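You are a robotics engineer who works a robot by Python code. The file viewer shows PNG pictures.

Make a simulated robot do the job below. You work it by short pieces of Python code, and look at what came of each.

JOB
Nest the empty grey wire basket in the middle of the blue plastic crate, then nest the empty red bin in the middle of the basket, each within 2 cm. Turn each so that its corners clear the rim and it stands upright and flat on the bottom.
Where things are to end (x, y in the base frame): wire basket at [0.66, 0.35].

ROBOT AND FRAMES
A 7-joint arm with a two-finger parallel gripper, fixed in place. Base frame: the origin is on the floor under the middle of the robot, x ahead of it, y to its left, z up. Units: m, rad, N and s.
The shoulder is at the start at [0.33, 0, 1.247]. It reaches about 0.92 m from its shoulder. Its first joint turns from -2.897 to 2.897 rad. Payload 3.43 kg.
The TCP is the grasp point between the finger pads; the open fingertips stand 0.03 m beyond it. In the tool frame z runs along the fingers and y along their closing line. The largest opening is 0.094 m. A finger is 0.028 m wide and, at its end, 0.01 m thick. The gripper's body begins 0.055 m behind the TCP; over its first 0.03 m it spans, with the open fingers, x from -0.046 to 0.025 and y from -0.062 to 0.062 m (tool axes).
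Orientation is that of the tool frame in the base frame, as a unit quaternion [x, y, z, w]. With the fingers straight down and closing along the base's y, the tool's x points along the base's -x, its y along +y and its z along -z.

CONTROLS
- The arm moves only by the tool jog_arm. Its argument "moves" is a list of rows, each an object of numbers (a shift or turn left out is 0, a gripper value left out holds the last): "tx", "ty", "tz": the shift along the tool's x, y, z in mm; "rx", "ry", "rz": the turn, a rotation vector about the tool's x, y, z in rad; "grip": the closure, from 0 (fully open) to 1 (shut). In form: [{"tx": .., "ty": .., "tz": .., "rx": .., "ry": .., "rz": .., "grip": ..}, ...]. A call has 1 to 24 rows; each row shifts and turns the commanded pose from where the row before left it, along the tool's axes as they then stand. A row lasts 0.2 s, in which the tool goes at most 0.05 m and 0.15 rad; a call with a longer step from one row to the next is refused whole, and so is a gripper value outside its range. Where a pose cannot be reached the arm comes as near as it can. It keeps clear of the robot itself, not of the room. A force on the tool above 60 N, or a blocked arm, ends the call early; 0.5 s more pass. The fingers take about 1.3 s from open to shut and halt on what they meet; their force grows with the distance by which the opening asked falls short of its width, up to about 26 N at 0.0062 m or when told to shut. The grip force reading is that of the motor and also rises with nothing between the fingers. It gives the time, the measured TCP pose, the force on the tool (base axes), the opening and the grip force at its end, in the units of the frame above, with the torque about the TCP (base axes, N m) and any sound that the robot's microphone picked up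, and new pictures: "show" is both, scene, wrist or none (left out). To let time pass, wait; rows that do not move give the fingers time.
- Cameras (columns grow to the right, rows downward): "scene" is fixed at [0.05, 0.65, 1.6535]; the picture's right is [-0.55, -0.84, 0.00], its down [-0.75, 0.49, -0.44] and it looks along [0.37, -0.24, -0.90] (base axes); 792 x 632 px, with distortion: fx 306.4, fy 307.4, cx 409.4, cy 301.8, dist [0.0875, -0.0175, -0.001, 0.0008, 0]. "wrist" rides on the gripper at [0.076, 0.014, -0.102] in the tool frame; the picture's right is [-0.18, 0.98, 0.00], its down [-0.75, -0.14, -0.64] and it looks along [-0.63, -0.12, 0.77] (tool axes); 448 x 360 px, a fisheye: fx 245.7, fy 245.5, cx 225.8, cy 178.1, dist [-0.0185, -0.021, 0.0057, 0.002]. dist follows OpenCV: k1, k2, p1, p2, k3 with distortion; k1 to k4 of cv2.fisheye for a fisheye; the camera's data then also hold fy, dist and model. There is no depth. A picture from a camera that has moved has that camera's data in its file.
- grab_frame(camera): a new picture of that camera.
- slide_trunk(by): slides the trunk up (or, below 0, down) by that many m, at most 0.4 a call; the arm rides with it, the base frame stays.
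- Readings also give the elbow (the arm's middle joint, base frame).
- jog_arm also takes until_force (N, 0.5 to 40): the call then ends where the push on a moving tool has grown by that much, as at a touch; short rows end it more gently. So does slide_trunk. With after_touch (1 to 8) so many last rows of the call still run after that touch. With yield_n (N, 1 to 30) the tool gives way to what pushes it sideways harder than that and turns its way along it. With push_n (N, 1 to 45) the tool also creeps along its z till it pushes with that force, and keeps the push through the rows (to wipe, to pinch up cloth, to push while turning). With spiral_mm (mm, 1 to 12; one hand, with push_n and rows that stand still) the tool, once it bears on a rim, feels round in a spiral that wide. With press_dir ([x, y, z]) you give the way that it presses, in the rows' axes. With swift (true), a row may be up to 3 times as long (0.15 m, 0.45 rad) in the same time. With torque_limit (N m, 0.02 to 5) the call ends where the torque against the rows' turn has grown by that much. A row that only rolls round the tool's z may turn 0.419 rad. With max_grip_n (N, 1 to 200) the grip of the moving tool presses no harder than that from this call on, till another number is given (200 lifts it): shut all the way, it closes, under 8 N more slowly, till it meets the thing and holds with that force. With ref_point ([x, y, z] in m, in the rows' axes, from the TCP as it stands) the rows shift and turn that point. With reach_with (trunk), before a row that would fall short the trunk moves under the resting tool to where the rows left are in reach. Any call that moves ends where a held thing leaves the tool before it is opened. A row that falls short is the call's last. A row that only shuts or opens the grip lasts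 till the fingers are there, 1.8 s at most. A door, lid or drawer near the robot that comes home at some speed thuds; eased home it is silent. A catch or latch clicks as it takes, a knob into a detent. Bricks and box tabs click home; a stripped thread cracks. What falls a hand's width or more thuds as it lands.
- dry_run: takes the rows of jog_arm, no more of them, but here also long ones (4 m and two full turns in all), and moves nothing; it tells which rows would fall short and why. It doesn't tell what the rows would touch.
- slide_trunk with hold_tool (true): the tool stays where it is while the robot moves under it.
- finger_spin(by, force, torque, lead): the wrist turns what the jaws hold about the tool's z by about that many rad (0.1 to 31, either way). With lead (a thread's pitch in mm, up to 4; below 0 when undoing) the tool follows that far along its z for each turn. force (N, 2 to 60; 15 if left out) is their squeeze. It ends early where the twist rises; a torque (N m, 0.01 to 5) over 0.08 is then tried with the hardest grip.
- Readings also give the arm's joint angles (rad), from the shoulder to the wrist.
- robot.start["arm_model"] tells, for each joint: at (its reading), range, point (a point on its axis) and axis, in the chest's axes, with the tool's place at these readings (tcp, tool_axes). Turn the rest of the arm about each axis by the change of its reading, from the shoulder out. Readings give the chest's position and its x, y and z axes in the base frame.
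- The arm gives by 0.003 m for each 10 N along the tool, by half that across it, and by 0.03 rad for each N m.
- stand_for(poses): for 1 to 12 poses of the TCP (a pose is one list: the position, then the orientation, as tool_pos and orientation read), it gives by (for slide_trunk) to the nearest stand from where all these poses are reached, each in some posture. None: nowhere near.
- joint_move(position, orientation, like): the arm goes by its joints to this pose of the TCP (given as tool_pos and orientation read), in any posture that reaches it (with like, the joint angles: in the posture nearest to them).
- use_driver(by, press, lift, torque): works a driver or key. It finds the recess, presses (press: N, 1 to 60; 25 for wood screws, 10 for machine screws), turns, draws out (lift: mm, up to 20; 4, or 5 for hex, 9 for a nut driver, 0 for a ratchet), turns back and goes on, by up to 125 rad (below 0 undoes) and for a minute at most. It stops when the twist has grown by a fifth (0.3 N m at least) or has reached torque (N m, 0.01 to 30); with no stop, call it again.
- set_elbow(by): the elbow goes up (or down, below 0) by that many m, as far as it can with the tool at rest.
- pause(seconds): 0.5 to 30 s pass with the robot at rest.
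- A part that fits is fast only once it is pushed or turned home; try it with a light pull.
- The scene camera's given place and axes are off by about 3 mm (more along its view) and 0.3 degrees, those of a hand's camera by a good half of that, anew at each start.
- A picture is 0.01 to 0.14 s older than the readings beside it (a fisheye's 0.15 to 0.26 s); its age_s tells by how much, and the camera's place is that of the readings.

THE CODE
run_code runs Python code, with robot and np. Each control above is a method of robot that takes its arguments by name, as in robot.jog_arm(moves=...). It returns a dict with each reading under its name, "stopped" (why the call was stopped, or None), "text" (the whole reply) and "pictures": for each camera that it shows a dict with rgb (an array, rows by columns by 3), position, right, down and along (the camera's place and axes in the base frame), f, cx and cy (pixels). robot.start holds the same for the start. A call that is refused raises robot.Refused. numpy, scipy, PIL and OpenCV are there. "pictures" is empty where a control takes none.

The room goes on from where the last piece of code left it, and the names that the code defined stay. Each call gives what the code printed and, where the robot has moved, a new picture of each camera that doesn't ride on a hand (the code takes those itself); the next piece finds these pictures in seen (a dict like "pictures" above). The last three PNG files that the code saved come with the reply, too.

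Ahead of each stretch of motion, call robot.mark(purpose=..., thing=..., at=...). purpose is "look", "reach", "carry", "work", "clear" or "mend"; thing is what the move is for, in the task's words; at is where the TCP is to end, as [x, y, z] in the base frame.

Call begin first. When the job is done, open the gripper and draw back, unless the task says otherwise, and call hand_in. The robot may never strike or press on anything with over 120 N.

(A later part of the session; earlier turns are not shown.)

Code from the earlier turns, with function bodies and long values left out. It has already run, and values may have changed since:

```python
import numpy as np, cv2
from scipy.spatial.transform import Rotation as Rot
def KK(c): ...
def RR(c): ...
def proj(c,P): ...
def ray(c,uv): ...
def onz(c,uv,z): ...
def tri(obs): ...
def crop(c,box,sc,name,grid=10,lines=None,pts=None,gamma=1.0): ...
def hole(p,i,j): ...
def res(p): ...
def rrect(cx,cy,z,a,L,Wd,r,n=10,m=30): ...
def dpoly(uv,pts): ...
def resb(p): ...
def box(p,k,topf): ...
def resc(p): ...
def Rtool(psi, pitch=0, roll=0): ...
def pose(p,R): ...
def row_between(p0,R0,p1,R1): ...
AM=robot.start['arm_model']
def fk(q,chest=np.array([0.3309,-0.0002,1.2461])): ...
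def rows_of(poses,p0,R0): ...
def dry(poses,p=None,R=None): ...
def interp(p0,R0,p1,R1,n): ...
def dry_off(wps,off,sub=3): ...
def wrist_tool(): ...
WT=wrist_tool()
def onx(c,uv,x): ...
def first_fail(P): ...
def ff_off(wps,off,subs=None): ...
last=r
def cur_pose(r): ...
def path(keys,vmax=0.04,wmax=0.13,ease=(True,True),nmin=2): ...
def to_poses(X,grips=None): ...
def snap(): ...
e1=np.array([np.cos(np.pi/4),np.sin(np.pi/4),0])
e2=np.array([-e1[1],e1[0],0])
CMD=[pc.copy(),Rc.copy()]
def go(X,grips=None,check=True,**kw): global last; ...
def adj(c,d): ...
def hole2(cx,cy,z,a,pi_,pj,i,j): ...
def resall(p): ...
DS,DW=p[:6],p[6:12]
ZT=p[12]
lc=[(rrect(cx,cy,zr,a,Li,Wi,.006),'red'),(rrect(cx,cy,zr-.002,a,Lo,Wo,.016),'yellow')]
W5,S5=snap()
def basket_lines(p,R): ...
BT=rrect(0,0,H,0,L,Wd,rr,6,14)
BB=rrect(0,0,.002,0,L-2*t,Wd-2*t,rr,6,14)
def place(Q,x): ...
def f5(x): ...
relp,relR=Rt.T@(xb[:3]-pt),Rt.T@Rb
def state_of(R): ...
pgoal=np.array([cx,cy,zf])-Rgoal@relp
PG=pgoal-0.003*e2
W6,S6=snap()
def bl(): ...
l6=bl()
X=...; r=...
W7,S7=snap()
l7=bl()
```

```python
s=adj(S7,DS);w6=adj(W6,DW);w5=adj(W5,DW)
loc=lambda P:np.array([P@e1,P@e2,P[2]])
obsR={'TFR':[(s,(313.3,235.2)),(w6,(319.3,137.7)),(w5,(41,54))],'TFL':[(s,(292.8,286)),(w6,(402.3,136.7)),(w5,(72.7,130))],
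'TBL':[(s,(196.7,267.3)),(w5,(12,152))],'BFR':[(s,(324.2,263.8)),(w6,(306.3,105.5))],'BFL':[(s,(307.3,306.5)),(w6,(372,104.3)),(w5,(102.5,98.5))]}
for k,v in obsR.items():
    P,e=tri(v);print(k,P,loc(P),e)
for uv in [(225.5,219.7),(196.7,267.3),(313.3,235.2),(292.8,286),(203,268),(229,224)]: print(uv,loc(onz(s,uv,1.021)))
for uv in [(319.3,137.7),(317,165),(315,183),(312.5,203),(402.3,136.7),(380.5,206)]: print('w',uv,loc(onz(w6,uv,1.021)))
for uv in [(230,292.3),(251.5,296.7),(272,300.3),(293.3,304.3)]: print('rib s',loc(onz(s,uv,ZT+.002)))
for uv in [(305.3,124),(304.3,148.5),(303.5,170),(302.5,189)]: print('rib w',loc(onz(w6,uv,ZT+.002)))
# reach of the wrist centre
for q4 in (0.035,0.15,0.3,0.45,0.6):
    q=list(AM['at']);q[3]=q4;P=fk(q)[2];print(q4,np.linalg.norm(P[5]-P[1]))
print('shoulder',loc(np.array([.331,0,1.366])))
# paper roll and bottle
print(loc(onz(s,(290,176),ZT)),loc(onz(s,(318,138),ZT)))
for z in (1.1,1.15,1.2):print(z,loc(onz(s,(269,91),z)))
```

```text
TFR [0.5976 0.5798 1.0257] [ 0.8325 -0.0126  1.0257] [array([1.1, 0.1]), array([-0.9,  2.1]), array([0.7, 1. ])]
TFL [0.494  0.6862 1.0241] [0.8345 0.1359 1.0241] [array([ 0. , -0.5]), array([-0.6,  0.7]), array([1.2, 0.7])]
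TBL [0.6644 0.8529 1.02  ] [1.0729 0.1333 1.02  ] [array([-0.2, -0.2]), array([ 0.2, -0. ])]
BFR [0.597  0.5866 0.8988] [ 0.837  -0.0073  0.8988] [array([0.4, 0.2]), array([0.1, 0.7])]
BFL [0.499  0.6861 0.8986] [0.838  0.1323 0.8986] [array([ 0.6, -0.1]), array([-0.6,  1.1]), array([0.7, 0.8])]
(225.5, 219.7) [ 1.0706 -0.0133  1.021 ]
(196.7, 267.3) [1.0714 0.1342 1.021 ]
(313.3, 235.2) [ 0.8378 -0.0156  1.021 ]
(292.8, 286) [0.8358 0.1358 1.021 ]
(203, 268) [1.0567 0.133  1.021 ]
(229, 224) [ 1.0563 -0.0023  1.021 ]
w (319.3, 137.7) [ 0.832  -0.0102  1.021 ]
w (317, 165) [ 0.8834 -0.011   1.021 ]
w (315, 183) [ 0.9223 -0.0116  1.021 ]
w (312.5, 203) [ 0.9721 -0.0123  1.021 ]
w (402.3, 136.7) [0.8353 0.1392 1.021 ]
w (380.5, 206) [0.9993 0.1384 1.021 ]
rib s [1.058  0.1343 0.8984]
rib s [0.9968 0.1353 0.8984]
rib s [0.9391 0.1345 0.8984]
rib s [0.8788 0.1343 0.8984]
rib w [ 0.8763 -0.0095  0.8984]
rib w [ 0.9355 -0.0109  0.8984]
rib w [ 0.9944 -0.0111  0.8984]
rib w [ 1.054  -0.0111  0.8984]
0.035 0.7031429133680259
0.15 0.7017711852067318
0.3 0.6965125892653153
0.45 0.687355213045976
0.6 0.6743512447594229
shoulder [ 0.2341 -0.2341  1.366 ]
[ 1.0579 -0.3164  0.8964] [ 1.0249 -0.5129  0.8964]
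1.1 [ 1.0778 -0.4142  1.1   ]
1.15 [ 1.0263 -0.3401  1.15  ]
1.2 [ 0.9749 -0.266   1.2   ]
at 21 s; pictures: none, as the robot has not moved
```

```python
B=lambda u,v,z:e1*u+e2*v+np.array([0,0,z])
CMD[0]=np.array([PG[0],PG[1],1.040]);CMD[1]=Rtool(45.9,0,5.4)
WT2=adj(WT,DW)
for uv in [(373,194),(398,246),(82,230),(65,275),(399,258),(72,284),(424,335),(50,345)]:
    print(uv,onx(WT2,uv,0.023),onx(WT2,uv,0.03))
for u,th in [(0.908,10),(0.908,13),(0.908,16),(0.908,19),(0.93,19),(0.93,22)]:
    Rg=Rtool(45,th,0);g=B(u,-0.0115,1.013);pre=g-Rg[:,2]*0.07;up=B(u,-0.0115,1.213);ov=B(0.715-(0.953-u),-0.292,1.213);dn=ov-[0,0,0.183]
    a=CMD[0]+[0,0,0.08]
    P=interp(CMD[0],CMD[1],a,CMD[1],2)+interp(a,CMD[1],pre,Rg,4)+interp(pre,Rg,g,Rg,3)+interp(g,Rg,up,Rg,3)+interp(up,Rg,ov,Rg,5)+interp(ov,Rg,dn,Rg,3)
    wc=g-Rg[:,2]*0.205
    print(u,th,round(np.linalg.norm(wc-[.331,0,1.366]),3),dry(P,CMD[0],CMD[1]))
```

```text
(373, 194) [ 0.023   0.0482 -0.0551] [ 0.03    0.0435 -0.0612]
(398, 246) [ 0.023   0.0478 -0.0744] [ 0.03    0.0432 -0.0779]
(82, 230) [ 0.023  -0.0491 -0.0545] [ 0.03   -0.0406 -0.0607]
(65, 275) [ 0.023  -0.0487 -0.0737] [ 0.03   -0.0403 -0.0773]
(399, 258) [ 0.023   0.0466 -0.0778] [ 0.03    0.0421 -0.0808]
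(72, 284) [ 0.023  -0.044  -0.0766] [ 0.03   -0.0362 -0.0799]
(424, 335) [ 0.023   0.0465 -0.0994] [ 0.03    0.042  -0.0995]
(50, 345) [ 0.023  -0.0465 -0.0986] [ 0.03   -0.0384 -0.0988]
0.908 10 0.693 would fall short: row 12 (row 12: the arm would meet the robot's body; short by 0.056 m and 0.0 rad; another posture of the arm reaches the last pose; with reach_with the robot looks for a place from which the rows are in reach)
0.908 13 0.684 would fall short: row 12 (row 12: the arm would meet the robot's body; short by 0.032 m and 0.0 rad; another posture of the arm reaches the last pose; with reach_with the robot looks for a place from which the rows are in reach)
0.908 16 0.675 would fall short: row 12 (row 12: the arm would meet the robot's body; short by 0.01 m and 0.0 rad; another posture of the arm reaches the last pose; with reach_with the robot looks for a place from which the rows are in reach)
0.908 19 0.666 every row is in reach
0.93 19 0.686 would fall short: row 12 (row 12: the arm would meet the robot's body; short by 0.021 m and 0.0 rad; another posture of the arm reaches the last pose; with reach_with the robot looks for a place from which the rows are in reach)
0.93 22 0.678 every row is in reach
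at 21 s; pictures: scene
```

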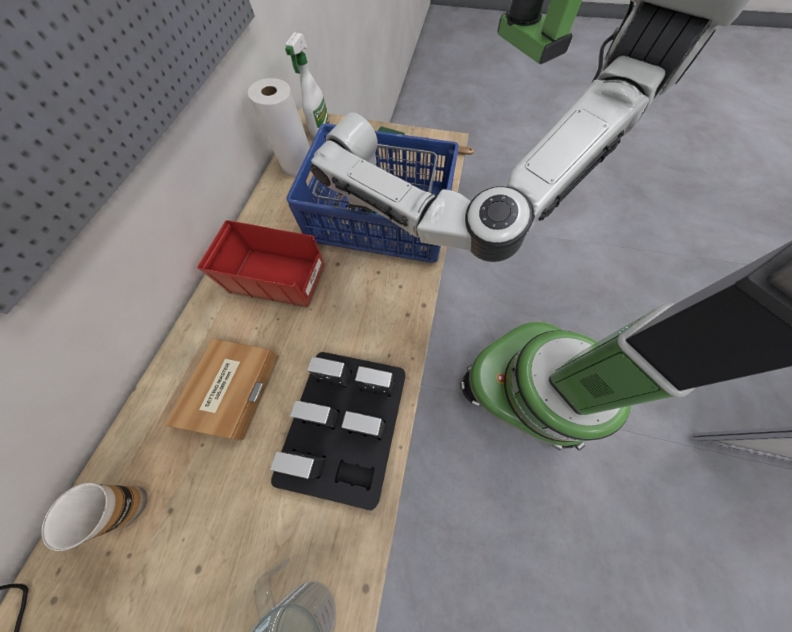

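```python
TH=18;Rg=Rtool(45,TH,0);GB=B(0.908,-0.0115,1.013);PRE=GB-Rg[:,2]*0.068
robot.mark(purpose='clear',thing='wire basket',at=[float(v) for v in CMD[0]+[0,0,0.08]+e2*0.005])
p=CMD[0].copy()
r=go(np.array([[*p,45.9,0,5.4]]),grips=[0.785])
if r and not r['stopped'] and r['finger_gap']>0.016:
    robot.mark(purpose='reach',thing='red bin',at=[float(v) for v in GB])
    k1=p+[0,0,0.045]+e2*0.0033;k2=p+[0,0,0.078]+e2*0.007+e1*0.008
    X=path([[*p,45.9,0,5.4],[*k1,45.9,0,5.4],[*k2,45.8,2,4.8],[*B(0.80,-0.055,1.135),45.4,11,2],[*B(0.865,-0.016,1.113),45,17,0.2],[*PRE,45,TH,0]],vmax=0.03)
    print(np.array([loc(x[:3]) for x in X]))
    g=[0.785 if (x[2]<1.11 and loc(x[:3])[0]<0.75) else 0.68 for x in X]
    r=go(X,grips=g)
W8,S8=snap()
def binlines(u0=0.834,u1=1.072,v0=-0.0125,v1=0.1355,z=1.023):
    def seg(P): 
        P=np.array(P);return np.vstack([np.linspace(P[i],P[i+1],15) for i in range(len(P)-1)])
    return [(seg([B(u0,v0,z),B(u1,v0,z),B(u1,v1,z),B(u0,v1,z),B(u0,v0,z)]),'lime'),(seg([B(u0+.003,v0+.004,.898),B(u1-.012,v0+.004,.898),B(u1-.012,v1-.004,.898),B(u0+.003,v1-.004,.898),B(u0+.003,v0+.004,.898)]),'cyan')]
crop(adj(W8,DW),(0,0,448,260),3,'b.png',grid=20,lines=binlines()+lc);crop(adj(S8,DS),(190,100,490,320),4,'c.png',grid=10,lines=l7+lc)
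```

```text
t: 21.9
tool_pos: [0.583, 0.4279, 1.0409]
orientation: [-0.39, 0.92, -0.045, 0.02]
ft_force: [-0.6, -0.6, -0.6]
mean force: [0.15, -0.2, -1.61]
moment: [0.0, 0.02, -0.02]
finger_gap: 0.0204
grip_force: 0.1
joint angles: [-1.897, 1.269, 1.571, 1.524, -1.356, -1.517, -0.426]
elbow: [0.2536, 0.3475, 1.2566]
joints allow a turn about the tool's z of: [3.316, -2.618]
trunk travel left (down, up): [-0.561, 0.049]
chest position: [0.3306, 0.0007, 1.3655]
chest axes: [[1.0, 0.0, -0.0001], [0.0, 1.0, -0.0002], [0.0001, 0.0002, 1.0]]
stops so far: 1
[[ 0.713  -0.1077  1.0527]
 [ 0.7132 -0.1061  1.0754]
 [ 0.7164 -0.1041  1.1036]
 [ 0.7316 -0.0963  1.1239]
 [ 0.7553 -0.0822  1.1305]
 [ 0.7794 -0.0675  1.1339]
 [ 0.8037 -0.0528  1.1349]
 [ 0.8274 -0.0376  1.1307]
 [ 0.8503 -0.0233  1.1219]
 [ 0.8716 -0.0138  1.1063]
 [ 0.8824 -0.0116  1.0881]
 [ 0.887  -0.0115  1.0777]]
t: 24.8
tool_pos: [0.639, 0.6197, 1.0795]
orientation: [-0.377, 0.913, 0.058, 0.143]
ft_force: [0.1, -0.1, -0.2]
moment: [0.0, -0.02, -0.01]
finger_gap: 0.0306
grip_force: 0.1
joint angles: [-1.651, 1.346, 1.391, 0.895, -1.285, -1.255, -0.005]
elbow: [0.3373, 0.3662, 1.2895]
joints allow a turn about the tool's z of: [2.967, -2.967]
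trunk travel left (down, up): [-0.561, 0.049]
chest position: [0.3302, -0.0002, 1.363]
chest axes: [[1.0, 0.0, -0.0001], [0.0, 1.0, -0.0002], [0.0001, 0.0002, 1.0]]
stops so far: 1
at 25 s; pictures: scene, b.png, c.png
```

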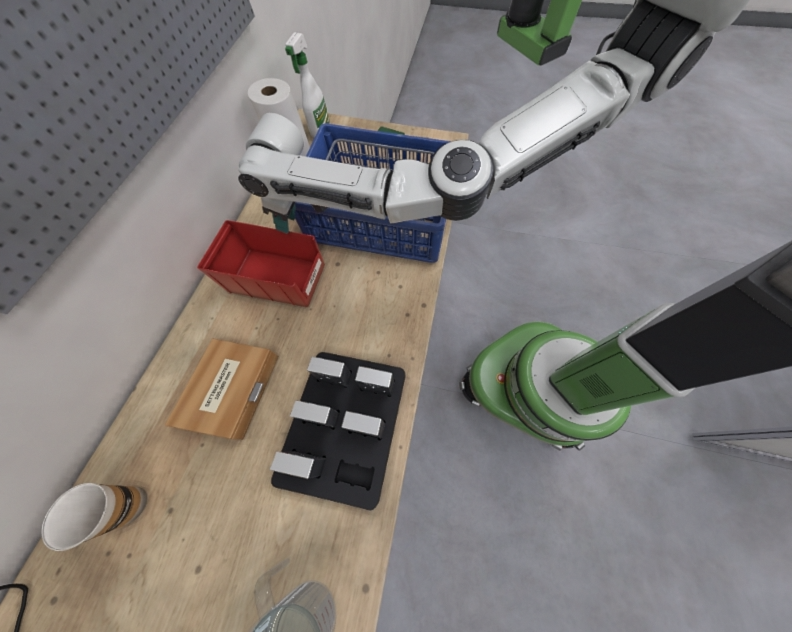

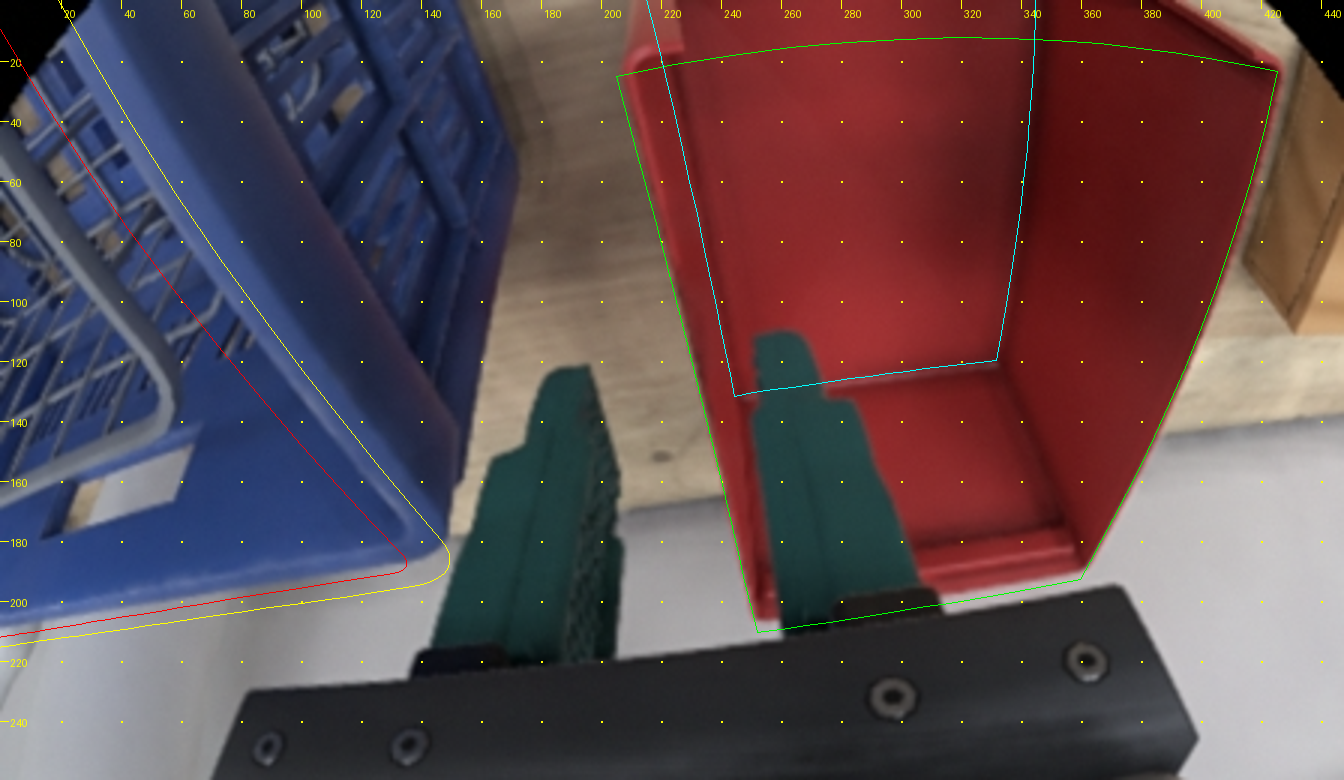

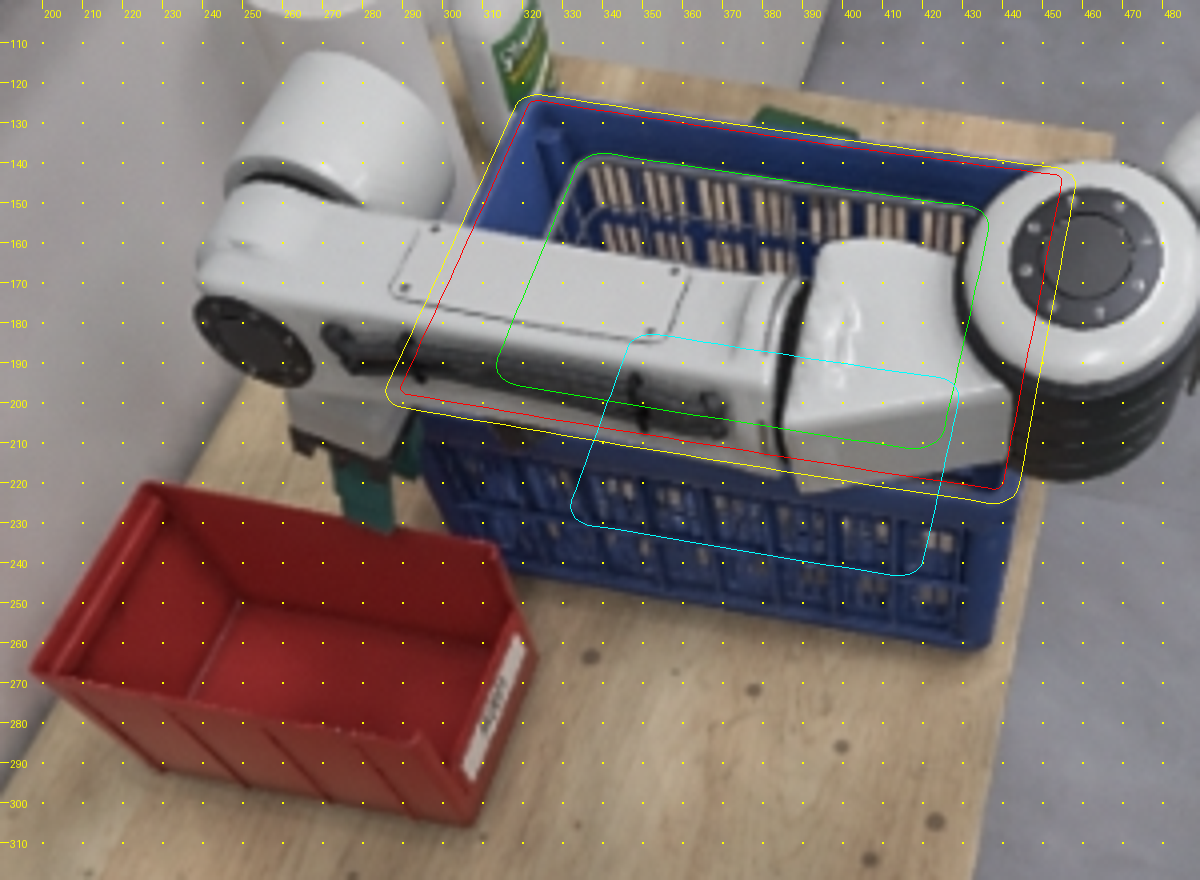

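```python
w8=adj(W8,DW);pt,Rt=cur_pose(last);print('tcp',loc(pt),'cmd',loc(CMD[0]),state_of(Rt),'cam',loc(w8['position']))
crop(W8,(190,0,290,215),6,'a.png',gamma=0.8)
for k,v in {'TFR':[(s,(313.3,235.2)),(w6,(319.3,137.7)),(w5,(41,54)),(w8,(210,19))],'TFL':[(s,(292.8,286)),(w6,(402.3,136.7)),(w5,(72.7,130)),(w8,(426.5,20))],'TBL':[(s,(196.7,267.3)),(w5,(12,152)),(w8,(362,189))],'TBR':[(s,(225.5,219.7)),(w8,(251.5,206))]}.items():
    P,e=tri(v);print(k,loc(P),e)
for uv in [(212,35),(224,85),(237,140),(248,190)]: print('wall',loc(onz(w8,uv,1.022)))
for uv in [(35,25),(70,85),(110,138),(147,178)]: print('crate top outer',loc(onz(w8,uv,1.072)))
for uv in [(60,3),(100,73),(130,115),(152,147)]: print('crate band low',loc(onz(w8,uv,1.05)))
off=pt-CMD[0];print('off',loc(off))
Rg=Rtool(45,TH,0);g=GB-off;up=g+[0,0,0.2]-e1*0.05;ov=B(0.715-0.045,-0.292,1.213)-off;dn=ov-[0,0,0.183]
P=interp(CMD[0],CMD[1],g,Rg,3)+interp(g,Rg,up,Rg,6)+interp(up,Rg,ov,Rg,9)+interp(ov,Rg,dn,Rg,4)
print(dry(P,CMD[0],CMD[1]))
```

```text
tcp [ 0.89   -0.0136  1.0795] cmd [ 0.887  -0.0115  1.0777] [44.8918 17.7581  0.1152] cam [0.785  0.0009 1.1532]
TFR [ 0.8312 -0.0114  1.0267] [array([1.3, 0.3]), array([0.1, 1.7]), array([1. , 1.5]), array([-4.4,  3.5])]
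TFL [0.8332 0.1356 1.0245] [array([ 0.5, -0.6]), array([-0.4,  0.1]), array([1.5, 0.5]), array([0.6, 3.4])]
TBL [1.0679 0.1352 1.0225] [array([0.8, 0.3]), array([0.9, 0.9]), array([-2.,  2.])]
TBR [ 1.0715 -0.0133  1.0184] [array([0.2, 0.6]), array([-0.6,  1.1])]
wall [ 0.8416 -0.0103  1.022 ]
wall [ 0.8789 -0.0108  1.022 ]
wall [ 0.9351 -0.011   1.022 ]
wall [ 1.0194 -0.0116  1.022 ]
crate top outer [ 0.7876 -0.0674  1.072 ]
crate top outer [ 0.821  -0.0687  1.072 ]
crate top outer [ 0.858  -0.0683  1.072 ]
crate top outer [ 0.8979 -0.0657  1.072 ]
crate band low [ 0.7863 -0.0671  1.05  ]
crate band low [ 0.8315 -0.0666  1.05  ]
crate band low [ 0.8642 -0.0644  1.05  ]
crate band low [ 0.8949 -0.0636  1.05  ]
off [ 0.003  -0.0021  0.0018]
every row is in reach
at 25 s; pictures: scene, a.png
```

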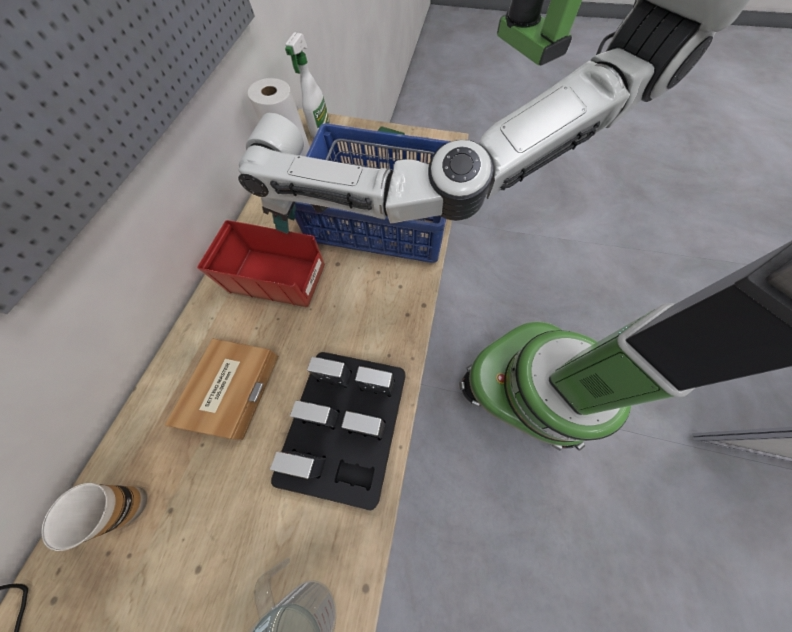

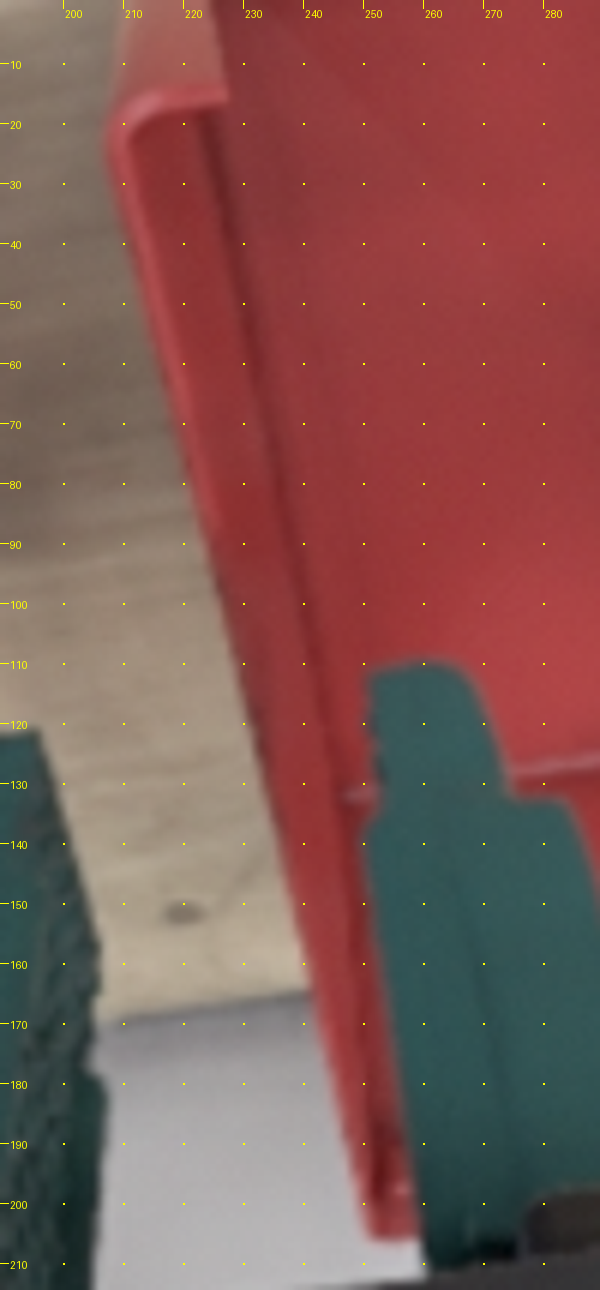

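```python
GB=B(0.907,-0.0095,1.012)
robot.mark(purpose='reach',thing='red bin',at=[float(v) for v in GB])
g=GB-off;mid=g-Rg[:,2]*0.04
X=path([[*CMD[0],45,TH,0],[*mid,45,TH,0],[*g,45,TH,0]],vmax=0.012,ease=(False,True))
r=go(X,grips=list(np.linspace(0.68,0.78,len(X))),until_force=6)
print(loc(cur_pose(last)[0]))
if r and not r['stopped']:
    r=go(X[-1:],grips=[1.0])
W9,S9=snap();print(loc(cur_pose(last)[0]),state_of(cur_pose(last)[1]))
crop(adj(W9,DW),(0,0,448,360),3,'b.png',grid=20,lines=binlines(0.831,1.070,-0.0115,0.1355,1.022));crop(adj(S9,DS),(190,140,400,320),5,'c.png',grid=10,lines=binlines(0.831,1.070,-0.0115,0.1355,1.022))
```

```text
t: 28.4
tool_pos: [0.6453, 0.6342, 1.0125]
orientation: [-0.375, 0.913, 0.06, 0.145]
ft_force: [0.4, 0.1, 0.4]
moment: [-0.03, 0.02, -0.03]
finger_gap: 0.0204
grip_force: 0.0
joint angles: [-1.548, 1.255, 1.377, 0.661, -1.267, -1.124, 0.127]
elbow: [0.3735, 0.3551, 1.261]
joints allow a turn about the tool's z of: [2.793, -3.142]
trunk travel left (down, up): [-0.561, 0.049]
chest position: [0.3302, 0.0004, 1.3681]
chest axes: [[1.0, 0.0, -0.0001], [0.0, 1.0, -0.0002], [0.0001, 0.0002, 1.0]]
stops so far: 1
[ 0.9047 -0.0078  1.0125]
t: 29.6
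tool_pos: [0.6455, 0.6344, 1.0124]
orientation: [-0.375, 0.913, 0.063, 0.144]
ft_force: [-0.2, -1.2, 0.3]
mean force: [0.07, -0.35, 0.49]
moment: [0.15, 0.22, 0.03]
finger_gap: 0.0076
grip_force: 26.1
joint angles: [-1.548, 1.257, 1.382, 0.663, -1.258, -1.124, 0.12]
elbow: [0.3735, 0.3551, 1.261]
joints allow a turn about the tool's z of: [2.793, -3.142]
trunk travel left (down, up): [-0.561, 0.049]
chest position: [0.3302, 0.0003, 1.3681]
chest axes: [[1.0, 0.0, -0.0001], [0.0, 1.0, -0.0001], [0.0001, 0.0001, 1.0]]
stops so far: 1
[ 0.905  -0.0078  1.0124] [44.5916 18.0915 -0.4247]
at 30 s; pictures: scene, b.png, c.png
```

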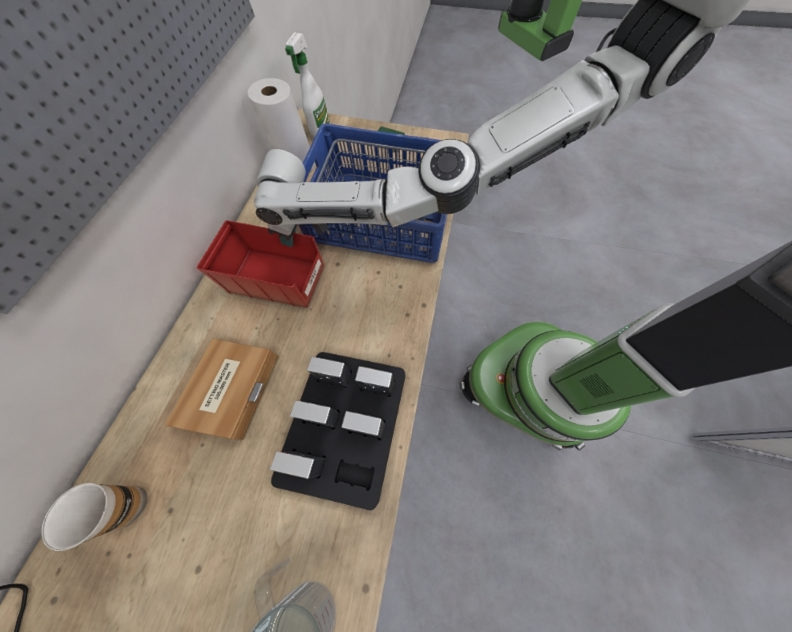

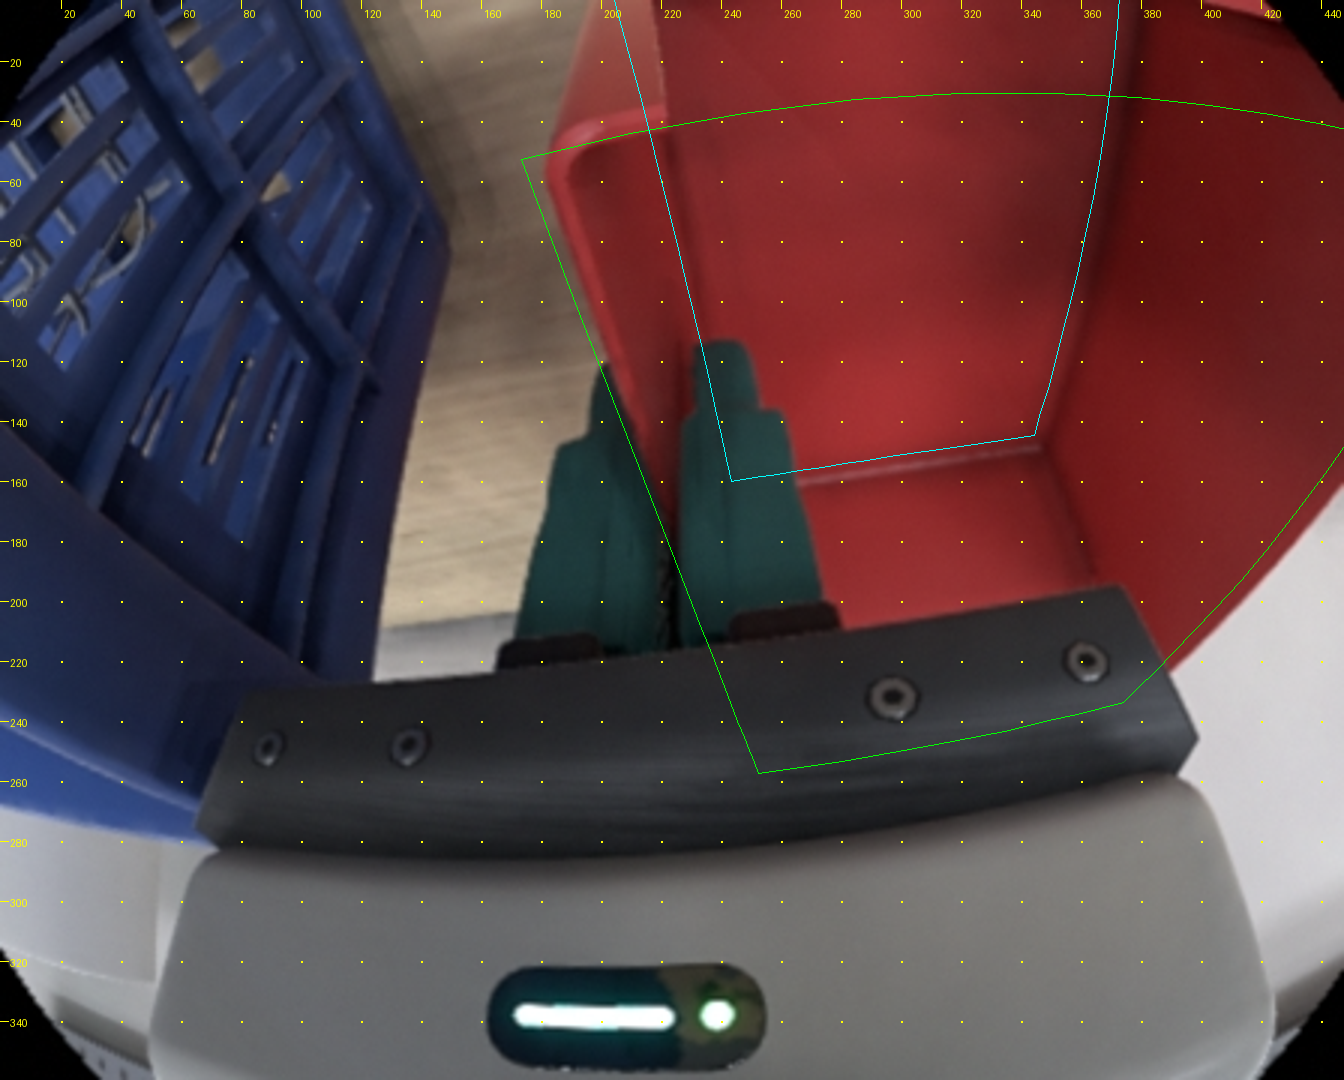

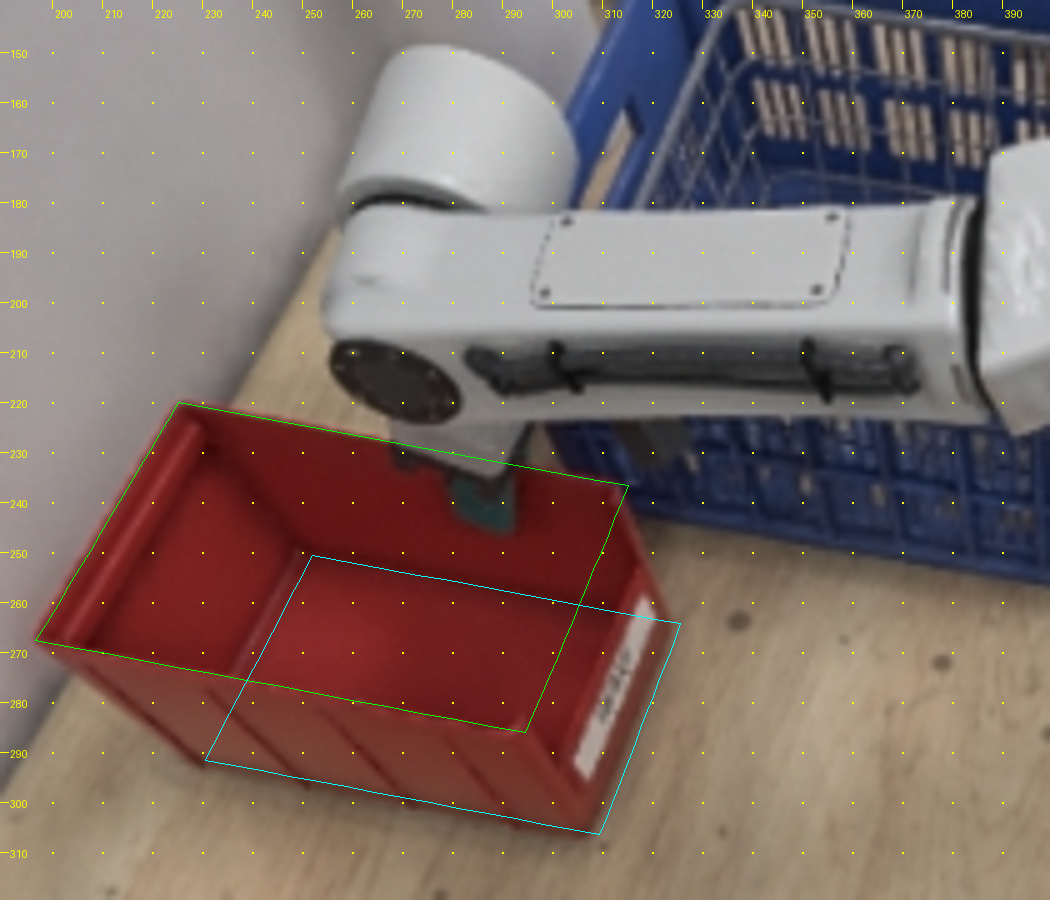

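```python
TgB=cur_pose(last)
robot.mark(purpose='carry',thing='red bin',at=[float(v) for v in B(0.668,-0.288,1.03)])
p=CMD[0].copy()
X=path([[*p,45,TH,0],[*(p+[0,0,0.07]-e1*0.012+e2*0.002),45,TH,0],[*(p+[0,0,0.205]-e1*0.055),45,TH,0]],vmax=0.03)
r=go(X)
W10,S10=snap()
def bin_l():
    pt,Rt=cur_pose(last);print(loc(pt),state_of(Rt))
    return [(((Q-TgB[0])@TgB[1])@Rt.T+pt,c) for Q,c in binlines(0.834,1.071,-0.0105,0.137,1.022)]
lr=bin_l()
crop(adj(W10,DW),(0,0,448,300),3,'b.png',grid=20,lines=lr);crop(adj(S10,DS),(130,80,380,300),5,'c.png',grid=10,lines=lr,gamma=.8)
```

```text
t: 31.8
tool_pos: [0.6071, 0.5945, 1.2163]
orientation: [-0.376, 0.914, 0.056, 0.144]
ft_force: [0.7, 0.4, -3.4]
moment: [-0.28, -0.01, 0.01]
finger_gap: 0.0073
grip_force: 26.0
joint angles: [-1.775, 1.517, 1.318, 1.124, -1.384, -1.463, -0.106]
elbow: [0.2887, 0.3707, 1.3538]
joints allow a turn about the tool's z of: [3.142, -2.967]
trunk travel left (down, up): [-0.561, 0.049]
chest position: [0.3306, 0.001, 1.3625]
chest axes: [[1.0, 0.0, -0.0002], [0.0, 1.0, -0.0003], [0.0002, 0.0003, 1.0]]
stops so far: 1
[ 0.8497 -0.0089  1.2163] [44.7781 17.767   0.356 ]
at 32 s; pictures: scene, b.png, c.png
```

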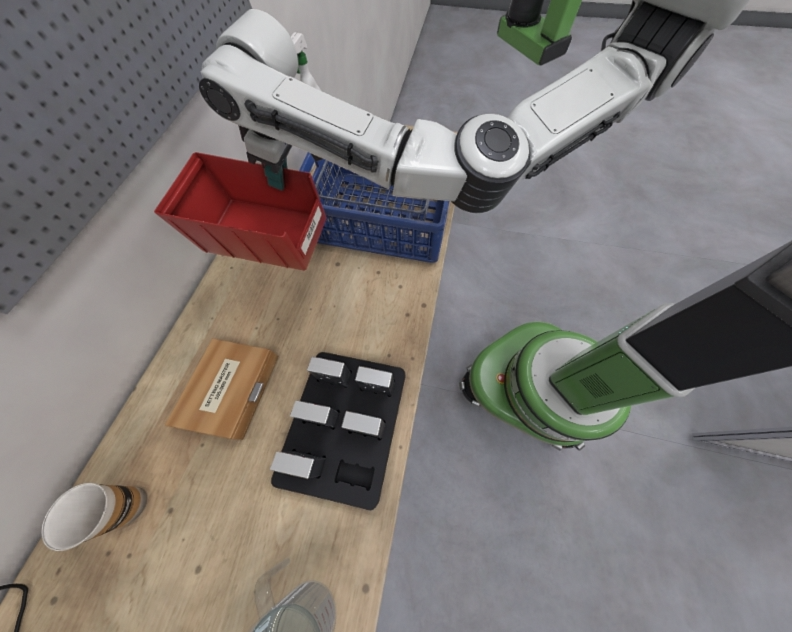

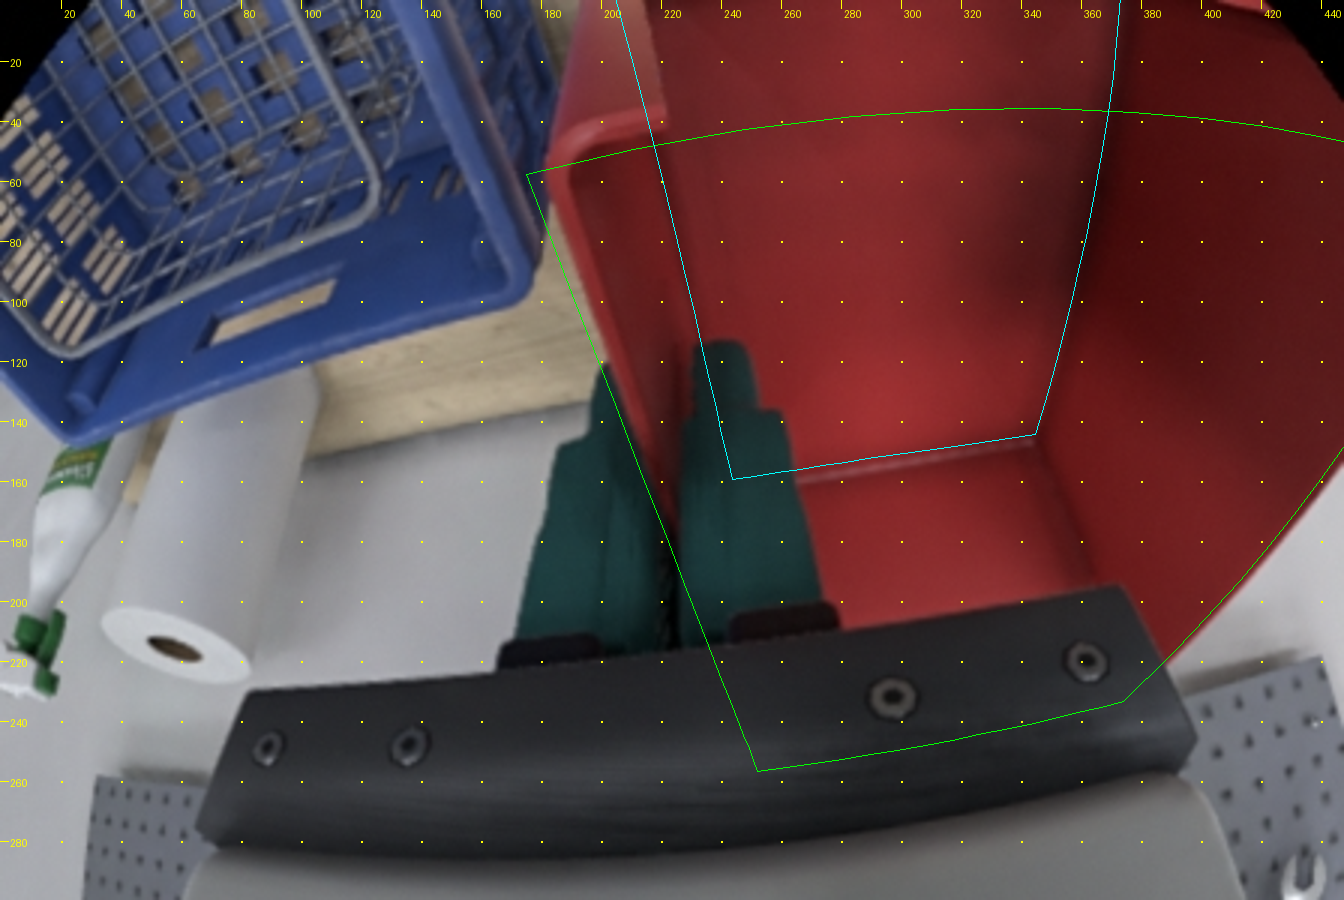

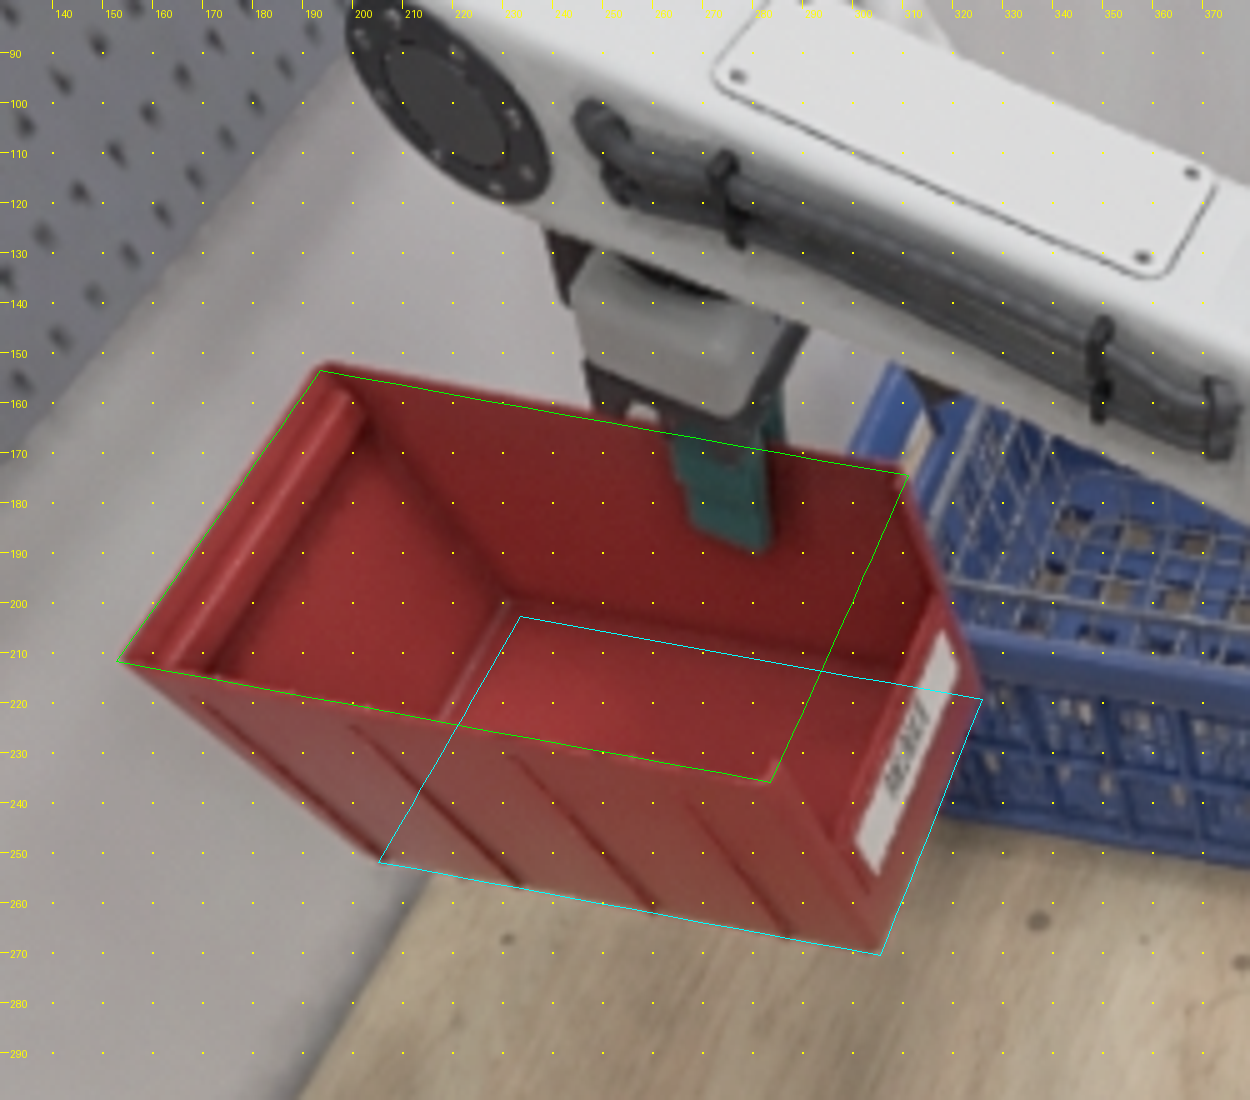

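```python
xB=np.array([0.6612,0.3501,0.911,np.radians(45.55),0,0])
lB=[(place(BT,xB),'lime'),(place(BB,xB),'cyan')]
crop(adj(W10,DW),(0,0,200,160),6,'a.png',grid=10,lines=lB+lc);crop(adj(S10,DS),(290,140,460,240),7,'b.png',grid=10,lines=lB);crop(adj(S9,DS),(290,110,460,210),7,'c.png',grid=10,lines=lB)
pt,Rt=cur_pose(last);off=pt-CMD[0];print(loc(off))
TB=B(0.6697,-0.2897,1.029)
t_=TB-off;p=CMD[0].copy()
X=path([[*p,45,TH,0],[t_[0],t_[1],p[2]-0.003,45.4,TH+0.3,-0.7]],vmax=0.035)
print(dry(to_poses(X)+interp(X[-1,:3],Rtool(*X[-1,3:]),t_,Rtool(*X[-1,3:]),6),CMD[0],CMD[1]))
```

```text
[ 0.0007 -0.0016  0.0011]
every row is in reach
at 32 s; pictures: scene, a.png, b.png, c.png
```

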